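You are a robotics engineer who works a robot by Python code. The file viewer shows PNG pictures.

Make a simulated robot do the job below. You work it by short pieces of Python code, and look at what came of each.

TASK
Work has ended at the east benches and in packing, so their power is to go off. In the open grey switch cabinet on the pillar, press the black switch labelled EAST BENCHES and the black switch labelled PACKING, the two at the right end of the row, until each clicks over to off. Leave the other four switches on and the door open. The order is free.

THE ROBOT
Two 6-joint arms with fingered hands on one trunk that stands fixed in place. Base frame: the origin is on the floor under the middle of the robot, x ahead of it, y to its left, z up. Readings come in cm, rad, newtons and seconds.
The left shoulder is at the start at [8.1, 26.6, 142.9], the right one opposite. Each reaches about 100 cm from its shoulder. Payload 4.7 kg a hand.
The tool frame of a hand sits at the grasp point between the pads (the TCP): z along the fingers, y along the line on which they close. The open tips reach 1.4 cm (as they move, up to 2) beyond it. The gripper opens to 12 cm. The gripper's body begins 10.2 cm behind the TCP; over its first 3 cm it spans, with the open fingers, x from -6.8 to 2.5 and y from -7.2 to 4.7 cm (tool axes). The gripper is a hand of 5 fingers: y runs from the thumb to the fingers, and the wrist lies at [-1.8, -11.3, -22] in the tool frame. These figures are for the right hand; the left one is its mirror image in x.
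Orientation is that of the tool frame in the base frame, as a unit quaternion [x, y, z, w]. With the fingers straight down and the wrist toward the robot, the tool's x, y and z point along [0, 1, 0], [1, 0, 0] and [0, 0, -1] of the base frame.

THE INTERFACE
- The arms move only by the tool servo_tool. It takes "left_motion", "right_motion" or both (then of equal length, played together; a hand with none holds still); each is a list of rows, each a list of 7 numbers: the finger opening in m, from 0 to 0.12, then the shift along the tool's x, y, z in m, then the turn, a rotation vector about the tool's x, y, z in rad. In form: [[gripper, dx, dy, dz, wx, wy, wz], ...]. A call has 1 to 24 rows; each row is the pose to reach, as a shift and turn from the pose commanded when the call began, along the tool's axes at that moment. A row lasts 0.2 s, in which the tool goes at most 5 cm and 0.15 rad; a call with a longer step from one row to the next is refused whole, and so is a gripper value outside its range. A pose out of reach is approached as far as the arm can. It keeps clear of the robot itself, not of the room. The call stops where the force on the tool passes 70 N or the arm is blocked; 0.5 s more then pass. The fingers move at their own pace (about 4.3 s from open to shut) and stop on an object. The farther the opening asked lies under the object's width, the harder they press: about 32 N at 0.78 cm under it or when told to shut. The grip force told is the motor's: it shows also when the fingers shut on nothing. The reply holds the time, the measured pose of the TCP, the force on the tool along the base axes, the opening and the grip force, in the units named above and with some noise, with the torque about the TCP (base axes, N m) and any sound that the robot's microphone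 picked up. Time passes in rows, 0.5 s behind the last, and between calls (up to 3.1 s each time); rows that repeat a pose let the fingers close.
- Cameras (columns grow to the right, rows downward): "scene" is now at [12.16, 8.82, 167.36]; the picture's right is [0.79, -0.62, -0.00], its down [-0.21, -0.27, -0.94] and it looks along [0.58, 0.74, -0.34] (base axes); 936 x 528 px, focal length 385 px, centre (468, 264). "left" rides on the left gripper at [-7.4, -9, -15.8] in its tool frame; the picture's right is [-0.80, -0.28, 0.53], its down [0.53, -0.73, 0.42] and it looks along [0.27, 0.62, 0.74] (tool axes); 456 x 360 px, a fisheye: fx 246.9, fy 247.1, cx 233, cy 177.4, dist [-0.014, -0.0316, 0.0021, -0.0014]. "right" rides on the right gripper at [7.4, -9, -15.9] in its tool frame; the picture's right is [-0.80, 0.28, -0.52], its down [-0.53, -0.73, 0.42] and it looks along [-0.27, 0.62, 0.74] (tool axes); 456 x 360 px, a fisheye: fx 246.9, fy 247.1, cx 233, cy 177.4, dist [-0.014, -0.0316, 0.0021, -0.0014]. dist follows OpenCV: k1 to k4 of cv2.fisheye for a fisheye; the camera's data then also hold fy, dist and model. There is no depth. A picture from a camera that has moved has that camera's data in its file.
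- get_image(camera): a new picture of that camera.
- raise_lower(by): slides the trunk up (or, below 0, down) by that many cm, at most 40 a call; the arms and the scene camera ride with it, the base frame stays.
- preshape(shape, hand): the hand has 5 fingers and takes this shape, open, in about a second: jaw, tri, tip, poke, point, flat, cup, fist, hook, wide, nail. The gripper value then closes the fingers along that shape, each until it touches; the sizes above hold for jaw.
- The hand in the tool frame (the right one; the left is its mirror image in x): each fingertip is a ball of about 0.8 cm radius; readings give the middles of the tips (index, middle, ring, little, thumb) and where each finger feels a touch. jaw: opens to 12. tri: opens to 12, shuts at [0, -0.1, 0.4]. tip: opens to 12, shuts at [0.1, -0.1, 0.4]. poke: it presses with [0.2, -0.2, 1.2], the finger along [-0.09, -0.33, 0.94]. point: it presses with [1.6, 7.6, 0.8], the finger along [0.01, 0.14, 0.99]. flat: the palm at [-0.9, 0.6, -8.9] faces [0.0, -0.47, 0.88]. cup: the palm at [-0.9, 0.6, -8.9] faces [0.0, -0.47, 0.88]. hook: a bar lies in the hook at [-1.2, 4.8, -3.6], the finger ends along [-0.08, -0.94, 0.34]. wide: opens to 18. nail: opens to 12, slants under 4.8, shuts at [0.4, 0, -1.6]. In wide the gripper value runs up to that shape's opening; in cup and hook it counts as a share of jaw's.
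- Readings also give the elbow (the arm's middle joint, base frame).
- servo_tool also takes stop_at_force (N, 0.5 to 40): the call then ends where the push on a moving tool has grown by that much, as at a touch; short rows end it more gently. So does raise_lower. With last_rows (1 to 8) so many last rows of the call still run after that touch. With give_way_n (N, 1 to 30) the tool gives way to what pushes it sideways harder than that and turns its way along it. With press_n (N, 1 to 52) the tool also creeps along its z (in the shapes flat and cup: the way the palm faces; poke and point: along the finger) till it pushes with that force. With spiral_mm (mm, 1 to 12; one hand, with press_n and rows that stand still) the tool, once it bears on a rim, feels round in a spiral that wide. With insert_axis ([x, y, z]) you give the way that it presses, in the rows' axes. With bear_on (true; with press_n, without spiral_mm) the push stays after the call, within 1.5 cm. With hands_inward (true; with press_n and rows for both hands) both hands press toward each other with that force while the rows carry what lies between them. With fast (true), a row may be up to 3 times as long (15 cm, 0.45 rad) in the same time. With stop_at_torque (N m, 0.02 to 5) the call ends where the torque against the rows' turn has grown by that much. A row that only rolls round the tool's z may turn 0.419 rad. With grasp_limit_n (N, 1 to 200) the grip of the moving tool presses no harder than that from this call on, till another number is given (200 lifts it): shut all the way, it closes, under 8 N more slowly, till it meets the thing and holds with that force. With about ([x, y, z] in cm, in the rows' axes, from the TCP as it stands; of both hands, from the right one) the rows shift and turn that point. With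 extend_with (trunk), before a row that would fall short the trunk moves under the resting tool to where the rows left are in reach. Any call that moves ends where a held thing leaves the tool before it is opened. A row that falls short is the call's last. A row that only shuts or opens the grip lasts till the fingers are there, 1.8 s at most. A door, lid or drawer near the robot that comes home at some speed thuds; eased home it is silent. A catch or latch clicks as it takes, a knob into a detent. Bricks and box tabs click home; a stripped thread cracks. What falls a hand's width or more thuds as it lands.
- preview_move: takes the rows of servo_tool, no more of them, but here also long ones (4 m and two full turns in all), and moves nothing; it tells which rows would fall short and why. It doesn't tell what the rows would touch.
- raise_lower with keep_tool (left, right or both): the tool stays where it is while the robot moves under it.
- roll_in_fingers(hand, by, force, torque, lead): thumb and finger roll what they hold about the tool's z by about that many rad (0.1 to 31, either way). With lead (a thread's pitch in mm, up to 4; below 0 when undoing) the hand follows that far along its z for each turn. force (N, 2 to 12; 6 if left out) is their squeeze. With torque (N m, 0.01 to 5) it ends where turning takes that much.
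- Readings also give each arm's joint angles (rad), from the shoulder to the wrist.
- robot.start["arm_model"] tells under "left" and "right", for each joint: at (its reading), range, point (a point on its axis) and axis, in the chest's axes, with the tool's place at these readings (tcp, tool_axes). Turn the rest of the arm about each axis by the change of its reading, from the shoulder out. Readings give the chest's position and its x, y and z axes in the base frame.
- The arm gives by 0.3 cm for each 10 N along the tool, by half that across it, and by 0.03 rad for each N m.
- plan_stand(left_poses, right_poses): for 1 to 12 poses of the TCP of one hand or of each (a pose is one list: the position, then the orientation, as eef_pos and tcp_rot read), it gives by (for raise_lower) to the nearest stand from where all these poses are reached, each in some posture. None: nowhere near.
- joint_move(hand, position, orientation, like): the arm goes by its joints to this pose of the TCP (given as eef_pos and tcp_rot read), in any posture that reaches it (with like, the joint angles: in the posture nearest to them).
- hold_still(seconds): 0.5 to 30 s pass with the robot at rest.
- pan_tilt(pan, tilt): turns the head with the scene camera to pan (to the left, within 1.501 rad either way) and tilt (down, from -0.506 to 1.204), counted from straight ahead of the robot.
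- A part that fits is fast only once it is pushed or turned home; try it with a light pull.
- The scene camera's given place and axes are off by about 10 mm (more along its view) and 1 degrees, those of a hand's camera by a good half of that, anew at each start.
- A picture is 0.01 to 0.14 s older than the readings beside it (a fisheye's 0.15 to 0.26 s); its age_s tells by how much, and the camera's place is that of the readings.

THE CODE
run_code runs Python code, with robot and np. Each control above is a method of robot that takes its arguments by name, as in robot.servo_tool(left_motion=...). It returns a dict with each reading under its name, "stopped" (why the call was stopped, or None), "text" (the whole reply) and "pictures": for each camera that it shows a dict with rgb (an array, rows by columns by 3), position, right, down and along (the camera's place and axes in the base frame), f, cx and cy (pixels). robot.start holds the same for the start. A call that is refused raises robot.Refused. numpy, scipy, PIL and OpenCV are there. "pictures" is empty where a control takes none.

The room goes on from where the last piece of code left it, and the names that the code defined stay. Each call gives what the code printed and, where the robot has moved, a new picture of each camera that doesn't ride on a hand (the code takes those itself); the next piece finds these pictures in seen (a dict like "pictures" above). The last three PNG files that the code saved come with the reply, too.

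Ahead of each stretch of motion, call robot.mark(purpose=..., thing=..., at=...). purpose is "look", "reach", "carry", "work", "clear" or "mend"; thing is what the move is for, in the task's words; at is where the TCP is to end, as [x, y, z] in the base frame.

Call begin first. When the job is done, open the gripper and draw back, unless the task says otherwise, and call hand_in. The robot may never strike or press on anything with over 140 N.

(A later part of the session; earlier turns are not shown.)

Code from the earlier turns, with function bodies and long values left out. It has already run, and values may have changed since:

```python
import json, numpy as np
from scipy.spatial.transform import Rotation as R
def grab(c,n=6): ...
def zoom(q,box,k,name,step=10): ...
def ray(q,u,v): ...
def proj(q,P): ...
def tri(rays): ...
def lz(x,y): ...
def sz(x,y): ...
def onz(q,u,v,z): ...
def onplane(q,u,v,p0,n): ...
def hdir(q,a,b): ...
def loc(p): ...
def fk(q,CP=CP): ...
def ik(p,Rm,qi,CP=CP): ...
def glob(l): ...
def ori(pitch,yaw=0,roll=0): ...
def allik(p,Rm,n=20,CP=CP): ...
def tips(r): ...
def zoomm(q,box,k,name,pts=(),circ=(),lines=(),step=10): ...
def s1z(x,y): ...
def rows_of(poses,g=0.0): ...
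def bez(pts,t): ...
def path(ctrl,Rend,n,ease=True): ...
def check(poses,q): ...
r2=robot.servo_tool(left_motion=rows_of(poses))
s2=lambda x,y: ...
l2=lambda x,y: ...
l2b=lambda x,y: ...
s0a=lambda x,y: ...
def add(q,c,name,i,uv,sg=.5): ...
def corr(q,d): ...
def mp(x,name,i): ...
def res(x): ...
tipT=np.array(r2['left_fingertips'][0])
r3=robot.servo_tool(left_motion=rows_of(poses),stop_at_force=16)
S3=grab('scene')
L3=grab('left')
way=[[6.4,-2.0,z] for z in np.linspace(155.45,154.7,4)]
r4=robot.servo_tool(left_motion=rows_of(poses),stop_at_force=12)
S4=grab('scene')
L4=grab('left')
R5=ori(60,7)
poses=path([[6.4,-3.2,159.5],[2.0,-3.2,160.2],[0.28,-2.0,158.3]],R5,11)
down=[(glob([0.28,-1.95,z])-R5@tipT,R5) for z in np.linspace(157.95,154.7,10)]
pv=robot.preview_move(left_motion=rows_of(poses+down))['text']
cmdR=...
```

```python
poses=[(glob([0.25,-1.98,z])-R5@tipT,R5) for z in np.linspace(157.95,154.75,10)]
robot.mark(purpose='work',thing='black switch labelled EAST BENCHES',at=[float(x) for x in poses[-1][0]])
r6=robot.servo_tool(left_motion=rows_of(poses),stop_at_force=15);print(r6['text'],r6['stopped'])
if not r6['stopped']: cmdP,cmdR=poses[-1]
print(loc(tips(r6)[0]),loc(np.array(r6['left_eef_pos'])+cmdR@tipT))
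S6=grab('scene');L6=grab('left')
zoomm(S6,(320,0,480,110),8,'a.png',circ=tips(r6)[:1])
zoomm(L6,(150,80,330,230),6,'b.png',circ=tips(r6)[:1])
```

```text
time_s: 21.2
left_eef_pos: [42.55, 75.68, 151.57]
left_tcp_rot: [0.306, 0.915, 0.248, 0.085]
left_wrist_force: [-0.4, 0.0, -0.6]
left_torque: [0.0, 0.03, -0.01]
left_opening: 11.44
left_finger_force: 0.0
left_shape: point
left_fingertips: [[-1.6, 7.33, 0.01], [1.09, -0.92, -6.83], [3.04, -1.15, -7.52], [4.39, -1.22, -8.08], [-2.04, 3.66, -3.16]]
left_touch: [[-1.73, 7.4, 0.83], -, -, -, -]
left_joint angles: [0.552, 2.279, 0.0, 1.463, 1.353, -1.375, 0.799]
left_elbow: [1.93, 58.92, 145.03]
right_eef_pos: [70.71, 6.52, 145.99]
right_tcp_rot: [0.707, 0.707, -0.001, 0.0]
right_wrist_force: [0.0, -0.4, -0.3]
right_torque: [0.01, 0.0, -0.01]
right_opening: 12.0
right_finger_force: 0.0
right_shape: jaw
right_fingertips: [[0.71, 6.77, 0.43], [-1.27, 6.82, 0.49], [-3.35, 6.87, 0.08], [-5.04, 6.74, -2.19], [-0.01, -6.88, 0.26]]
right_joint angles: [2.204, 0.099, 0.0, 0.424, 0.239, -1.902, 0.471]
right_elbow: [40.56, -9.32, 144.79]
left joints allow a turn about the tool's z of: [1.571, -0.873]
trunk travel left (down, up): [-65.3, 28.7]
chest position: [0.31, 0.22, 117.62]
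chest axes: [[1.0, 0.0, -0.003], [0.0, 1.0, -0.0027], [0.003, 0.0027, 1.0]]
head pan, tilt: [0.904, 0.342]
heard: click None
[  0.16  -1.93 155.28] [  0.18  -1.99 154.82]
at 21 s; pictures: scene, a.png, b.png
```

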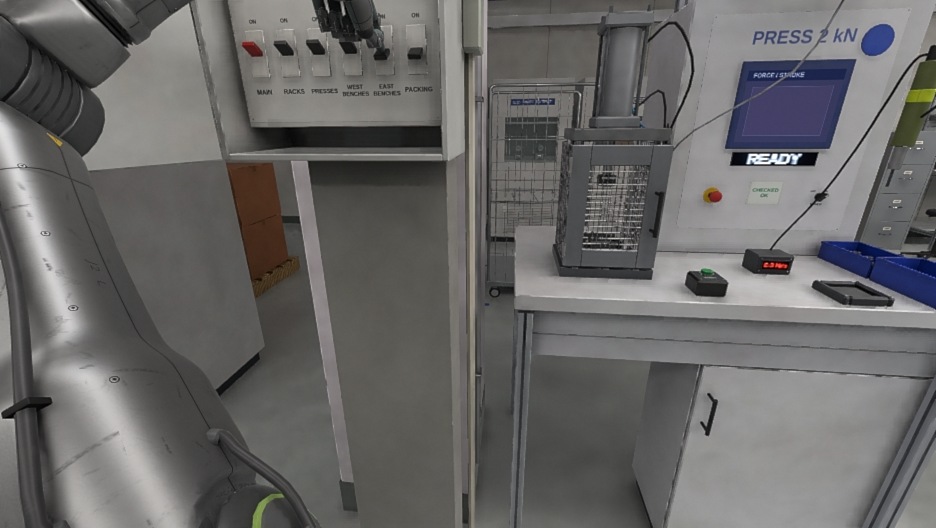

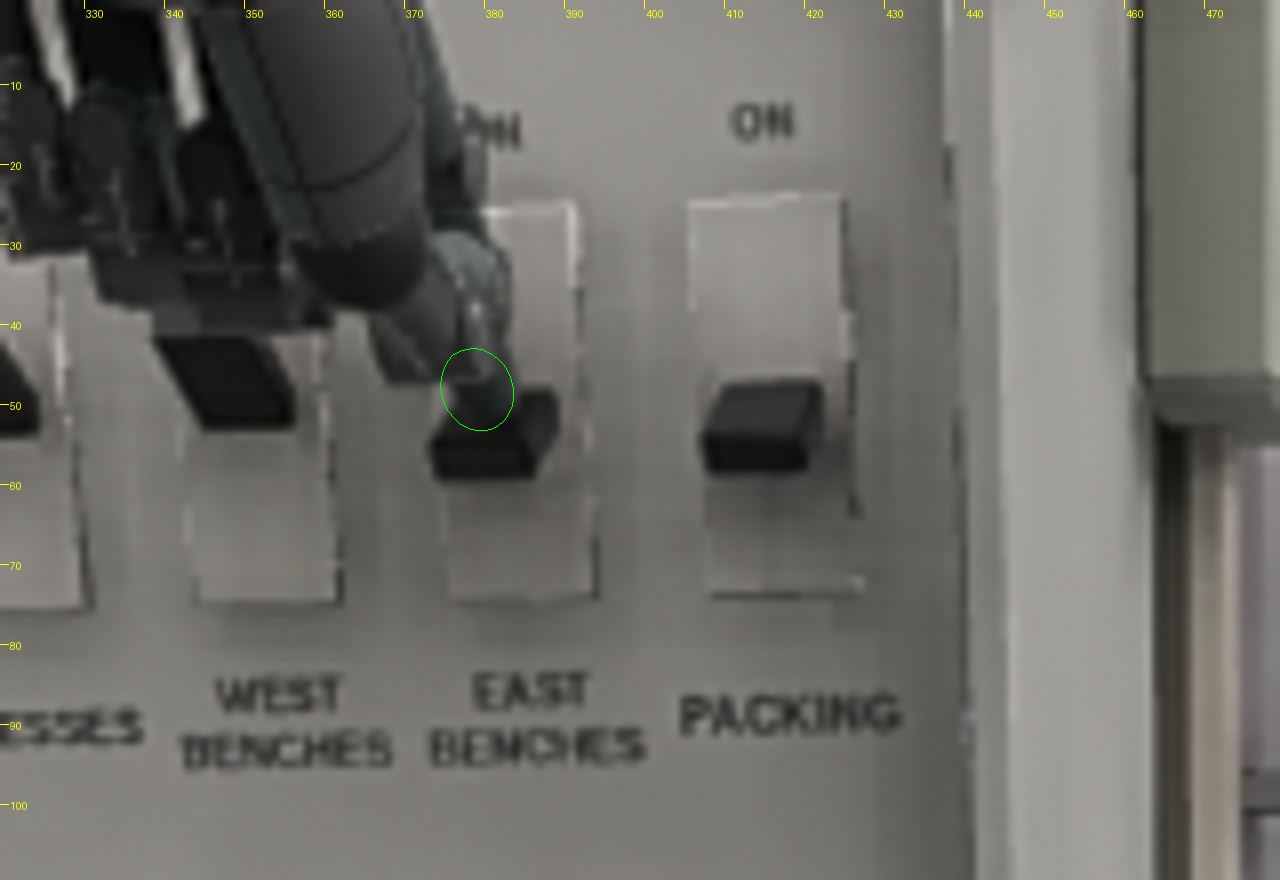

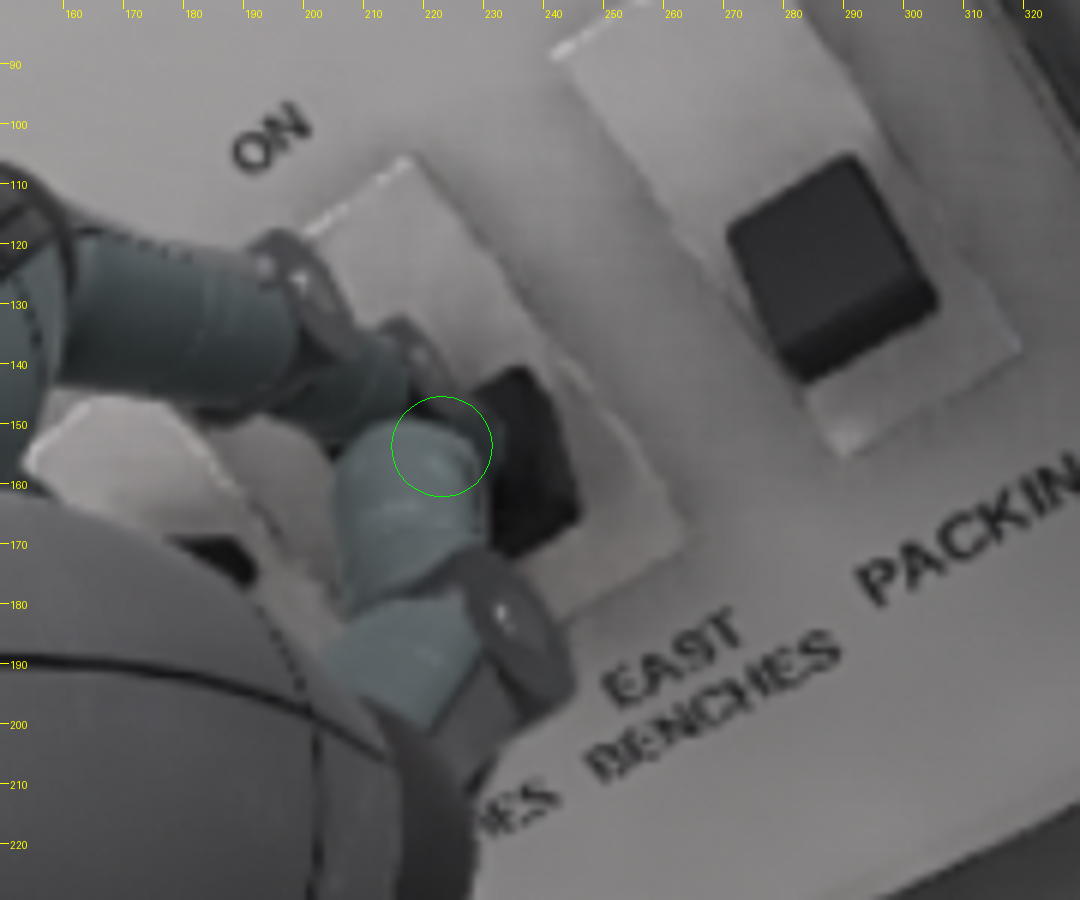

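```python
poses=path([[0.5,-7,159],[6,-24,157.5]],ori(63,0),14)
check(poses,r6['left_joint angles'])
pv=robot.preview_move(left_motion=rows_of(poses))['text'];print(pv)
if 'every row is in reach' in pv:
    robot.mark(purpose='clear',thing='switch cabinet',at=[float(x) for x in poses[-1][0]])
    r7=robot.servo_tool(left_motion=rows_of(poses));print(r7['text'],r7['stopped'])
    if not r7['stopped']:
        cmdP,cmdR=poses[-1]
        r8=robot.preshape(shape='jaw',hand='left');print(r8['text'])
    S7=grab('scene')
    zoom(S7,(200,0,480,180),5,'a.png',20)
```

```text
[  0.26  -2.11 154.86] [ 0.51  2.29  0.    1.44  1.38 -1.35  0.79] 0.0 [  2.23  58.78 145.56]
[  0.29  -2.51 155.16] [ 0.51  2.3   0.    1.43  1.39 -1.35  0.78] 0.0 [  2.03  58.59 145.74]
[  0.37  -3.22 155.61] [ 0.52  2.31  0.    1.43  1.41 -1.36  0.77] 0.0 [  1.68  58.3  145.99]
[  0.53  -4.29 156.15] [ 0.54  2.33  0.    1.44  1.43 -1.37  0.76] 0.0 [  1.16  57.95 146.28]
[  0.81  -5.78 156.7 ] [ 0.56  2.34  0.    1.45  1.46 -1.39  0.76] 0.0 [  0.47  57.55 146.55]
[  1.24  -7.69 157.19] [ 0.59  2.36  0.    1.48  1.48 -1.41  0.76] 0.0 [ -0.41  57.1  146.79]
[  1.81 -10.   157.56] [ 0.63  2.38  0.    1.51  1.51 -1.44  0.77] 0.0 [ -1.48  56.57 147.02]
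[  2.52 -12.59 157.8 ] [ 0.67  2.41  0.    1.56  1.55 -1.47  0.78] 0.0 [ -2.7   55.92 147.26]
[  3.31 -15.34 157.89] [ 0.7   2.44  0.    1.6   1.59 -1.5   0.8 ] 0.0 [ -4.02  55.12 147.54]
[  4.12 -18.02 157.86] [ 0.73  2.47  0.    1.65  1.63 -1.52  0.83] 0.0 [ -5.37  54.17 147.85]
[  4.86 -20.43 157.76] [ 0.75  2.51  0.    1.69  1.68 -1.53  0.85] 0.0 [ -6.64  53.17 148.17]
[  5.47 -22.35 157.63] [ 0.77  2.54  0.    1.72  1.72 -1.53  0.87] 0.0 [ -7.67  52.26 148.43]
[  5.86 -23.58 157.54] [ 0.78  2.56  0.    1.74  1.74 -1.53  0.88] 0.0 [ -8.35  51.62 148.6 ]
[  6.  -24.  157.5] [ 0.78  2.57  0.    1.75  1.75 -1.53  0.89] 0.0 [ -8.59  51.39 148.66]
left hand would fall short: row 14 (row 14: joint 2 at its end (1 is at the shoulder); short by 0.4 cm and 0.0 rad; the last pose is in reach with the trunk moved by 5.0 cm; with extend_with the robot looks for a place from which the rows are in reach)
left fingertips at the last pose, as now bent (base frame): [[36.5, 59.9, 157.9], [27.3, 54.2, 160.2], [25.6, 55.1, 160.7], [24.3, 55.9, 161.1], [33.6, 56.1, 159.1]]
at 21 s; pictures: scene
```

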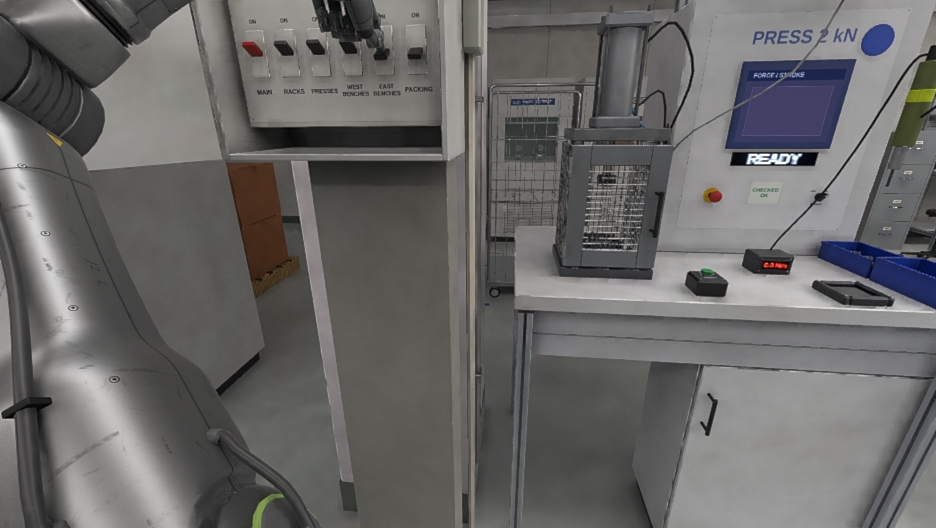

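```python
poses=path([[0.5,-7,158.5],[6,-22,156.5]],ori(60,2),14)
check(poses[-1:],r6['left_joint angles'])
pv=robot.preview_move(left_motion=rows_of(poses))['text'];print(pv)
if 'every row is in reach' in pv:
    robot.mark(purpose='clear',thing='switch cabinet',at=[float(x) for x in poses[-1][0]])
    r7=robot.servo_tool(left_motion=rows_of(poses));print(r7['text'],r7['stopped'])
    if not r7['stopped']:
        cmdP,cmdR=poses[-1]
        S7=grab('scene')
        zoom(S7,(200,0,480,180),5,'a.png',20)
        r8=robot.preshape(shape='jaw',hand='left');print(r8['text'])
```

```text
[  6.  -22.  156.5] [ 0.8   2.51  0.    1.82  1.63 -1.54  0.97] 0.0 [ -7.42  53.38 147.58]
every row is in reach
left fingertips at the last pose, as now bent (base frame): [[37.9, 61.3, 157.0], [28.8, 55.2, 158.7], [27.0, 56.1, 159.2], [25.7, 56.8, 159.5], [35.0, 57.4, 157.9]]
time_s: 24.7
left_eef_pos: [32.28, 57.61, 153.19]
left_tcp_rot: [0.344, 0.902, 0.245, 0.094]
left_wrist_force: [0.8, 0.6, -0.7]
left_torque: [0.01, -0.01, 0.01]
left_opening: 11.44
left_finger_force: 0.1
left_shape: point
left_fingertips: [[-1.59, 7.51, -0.01], [1.09, -0.92, -6.83], [3.04, -1.15, -7.52], [4.39, -1.22, -8.08], [-2.04, 3.66, -3.16]]
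left_joint angles: [0.813, 2.519, 0.0, 1.831, 1.637, -1.543, 0.977]
left_elbow: [-8.08, 53.05, 147.55]
right_eef_pos: [70.7, 6.56, 145.96]
right_tcp_rot: [0.707, 0.707, -0.001, 0.0]
right_wrist_force: [0.0, -0.1, -0.2]
right_torque: [0.01, -0.03, 0.0]
right_opening: 12.0
right_finger_force: 0.1
right_shape: jaw
right_fingertips: [[0.71, 6.77, 0.43], [-1.27, 6.82, 0.49], [-3.35, 6.87, 0.08], [-5.04, 6.74, -2.19], [-0.01, -6.88, 0.26]]
right_joint angles: [2.206, 0.098, 0.0, 0.419, 0.239, -1.899, 0.469]
right_elbow: [40.5, -8.96, 144.86]
left joints allow a turn about the tool's z of: [2.269, -0.175]
trunk travel left (down, up): [-65.3, 28.7]
chest position: [0.32, 0.24, 117.61]
chest axes: [[1.0, 0.0, -0.0027], [0.0, 1.0, -0.0024], [0.0027, 0.0024, 1.0]]
head pan, tilt: [0.904, 0.342] None
time_s: 25.6
left_eef_pos: [32.29, 57.61, 153.18]
left_tcp_rot: [0.344, 0.902, 0.244, 0.094]
left_wrist_force: [0.4, -0.3, 0.6]
left_torque: [0.0, 0.0, -0.02]
left_opening: 11.12
left_finger_force: 0.1
left_shape: jaw
left_fingertips: [[-0.75, 6.77, 0.39], [1.32, 5.88, 0.47], [3.26, 6.31, 0.11], [5.22, 5.48, -1.61], [-0.15, -6.5, 0.4]]
left_joint angles: [0.813, 2.519, 0.0, 1.831, 1.637, -1.543, 0.976]
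left_elbow: [-8.08, 53.05, 147.55]
right_eef_pos: [70.71, 6.54, 145.95]
right_tcp_rot: [0.707, 0.707, -0.001, 0.0]
right_wrist_force: [-0.7, 0.0, -0.1]
right_torque: [0.02, 0.02, 0.02]
right_opening: 12.0
right_finger_force: 0.0
right_shape: jaw
right_fingertips: [[0.71, 6.77, 0.43], [-1.27, 6.82, 0.49], [-3.35, 6.87, 0.08], [-5.04, 6.74, -2.19], [-0.01, -6.88, 0.26]]
right_joint angles: [2.206, 0.098, 0.0, 0.419, 0.239, -1.899, 0.469]
right_elbow: [40.59, -9.67, 144.68]
trunk travel left (down, up): [-65.3, 28.7]
chest position: [0.32, 0.24, 117.61]
chest axes: [[1.0, 0.0, -0.0027], [0.0, 1.0, -0.0024], [0.0027, 0.0024, 1.0]]
head pan, tilt: [0.904, 0.342]
at 26 s; pictures: scene, a.png
```

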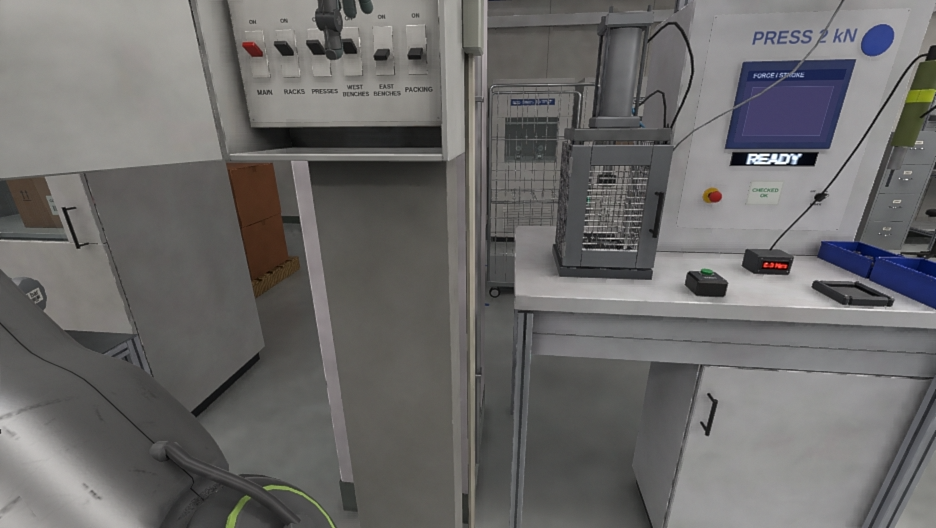

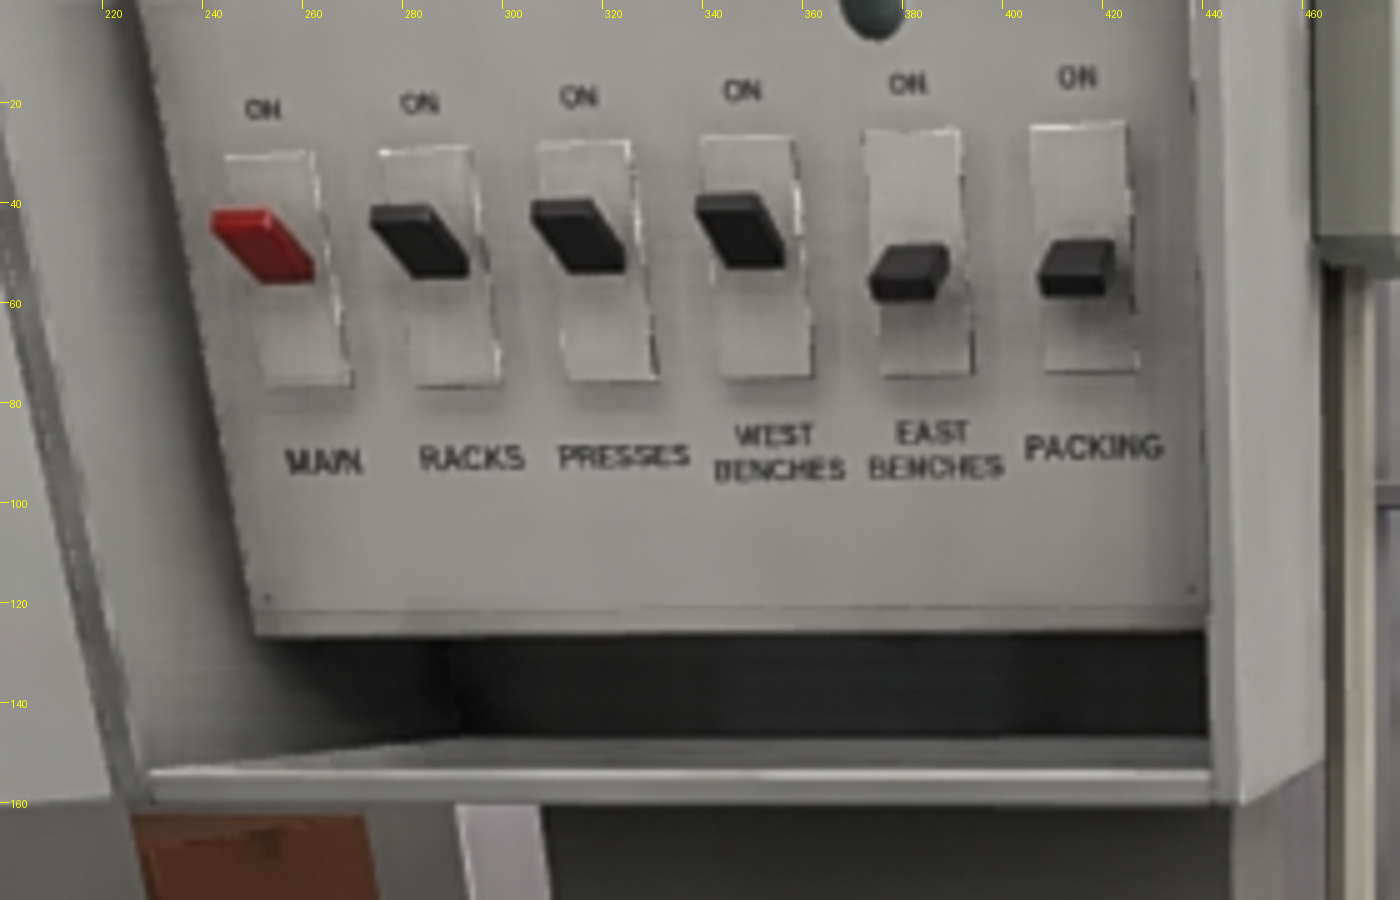

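Request:
hand_in()

```text
Handed in.
```

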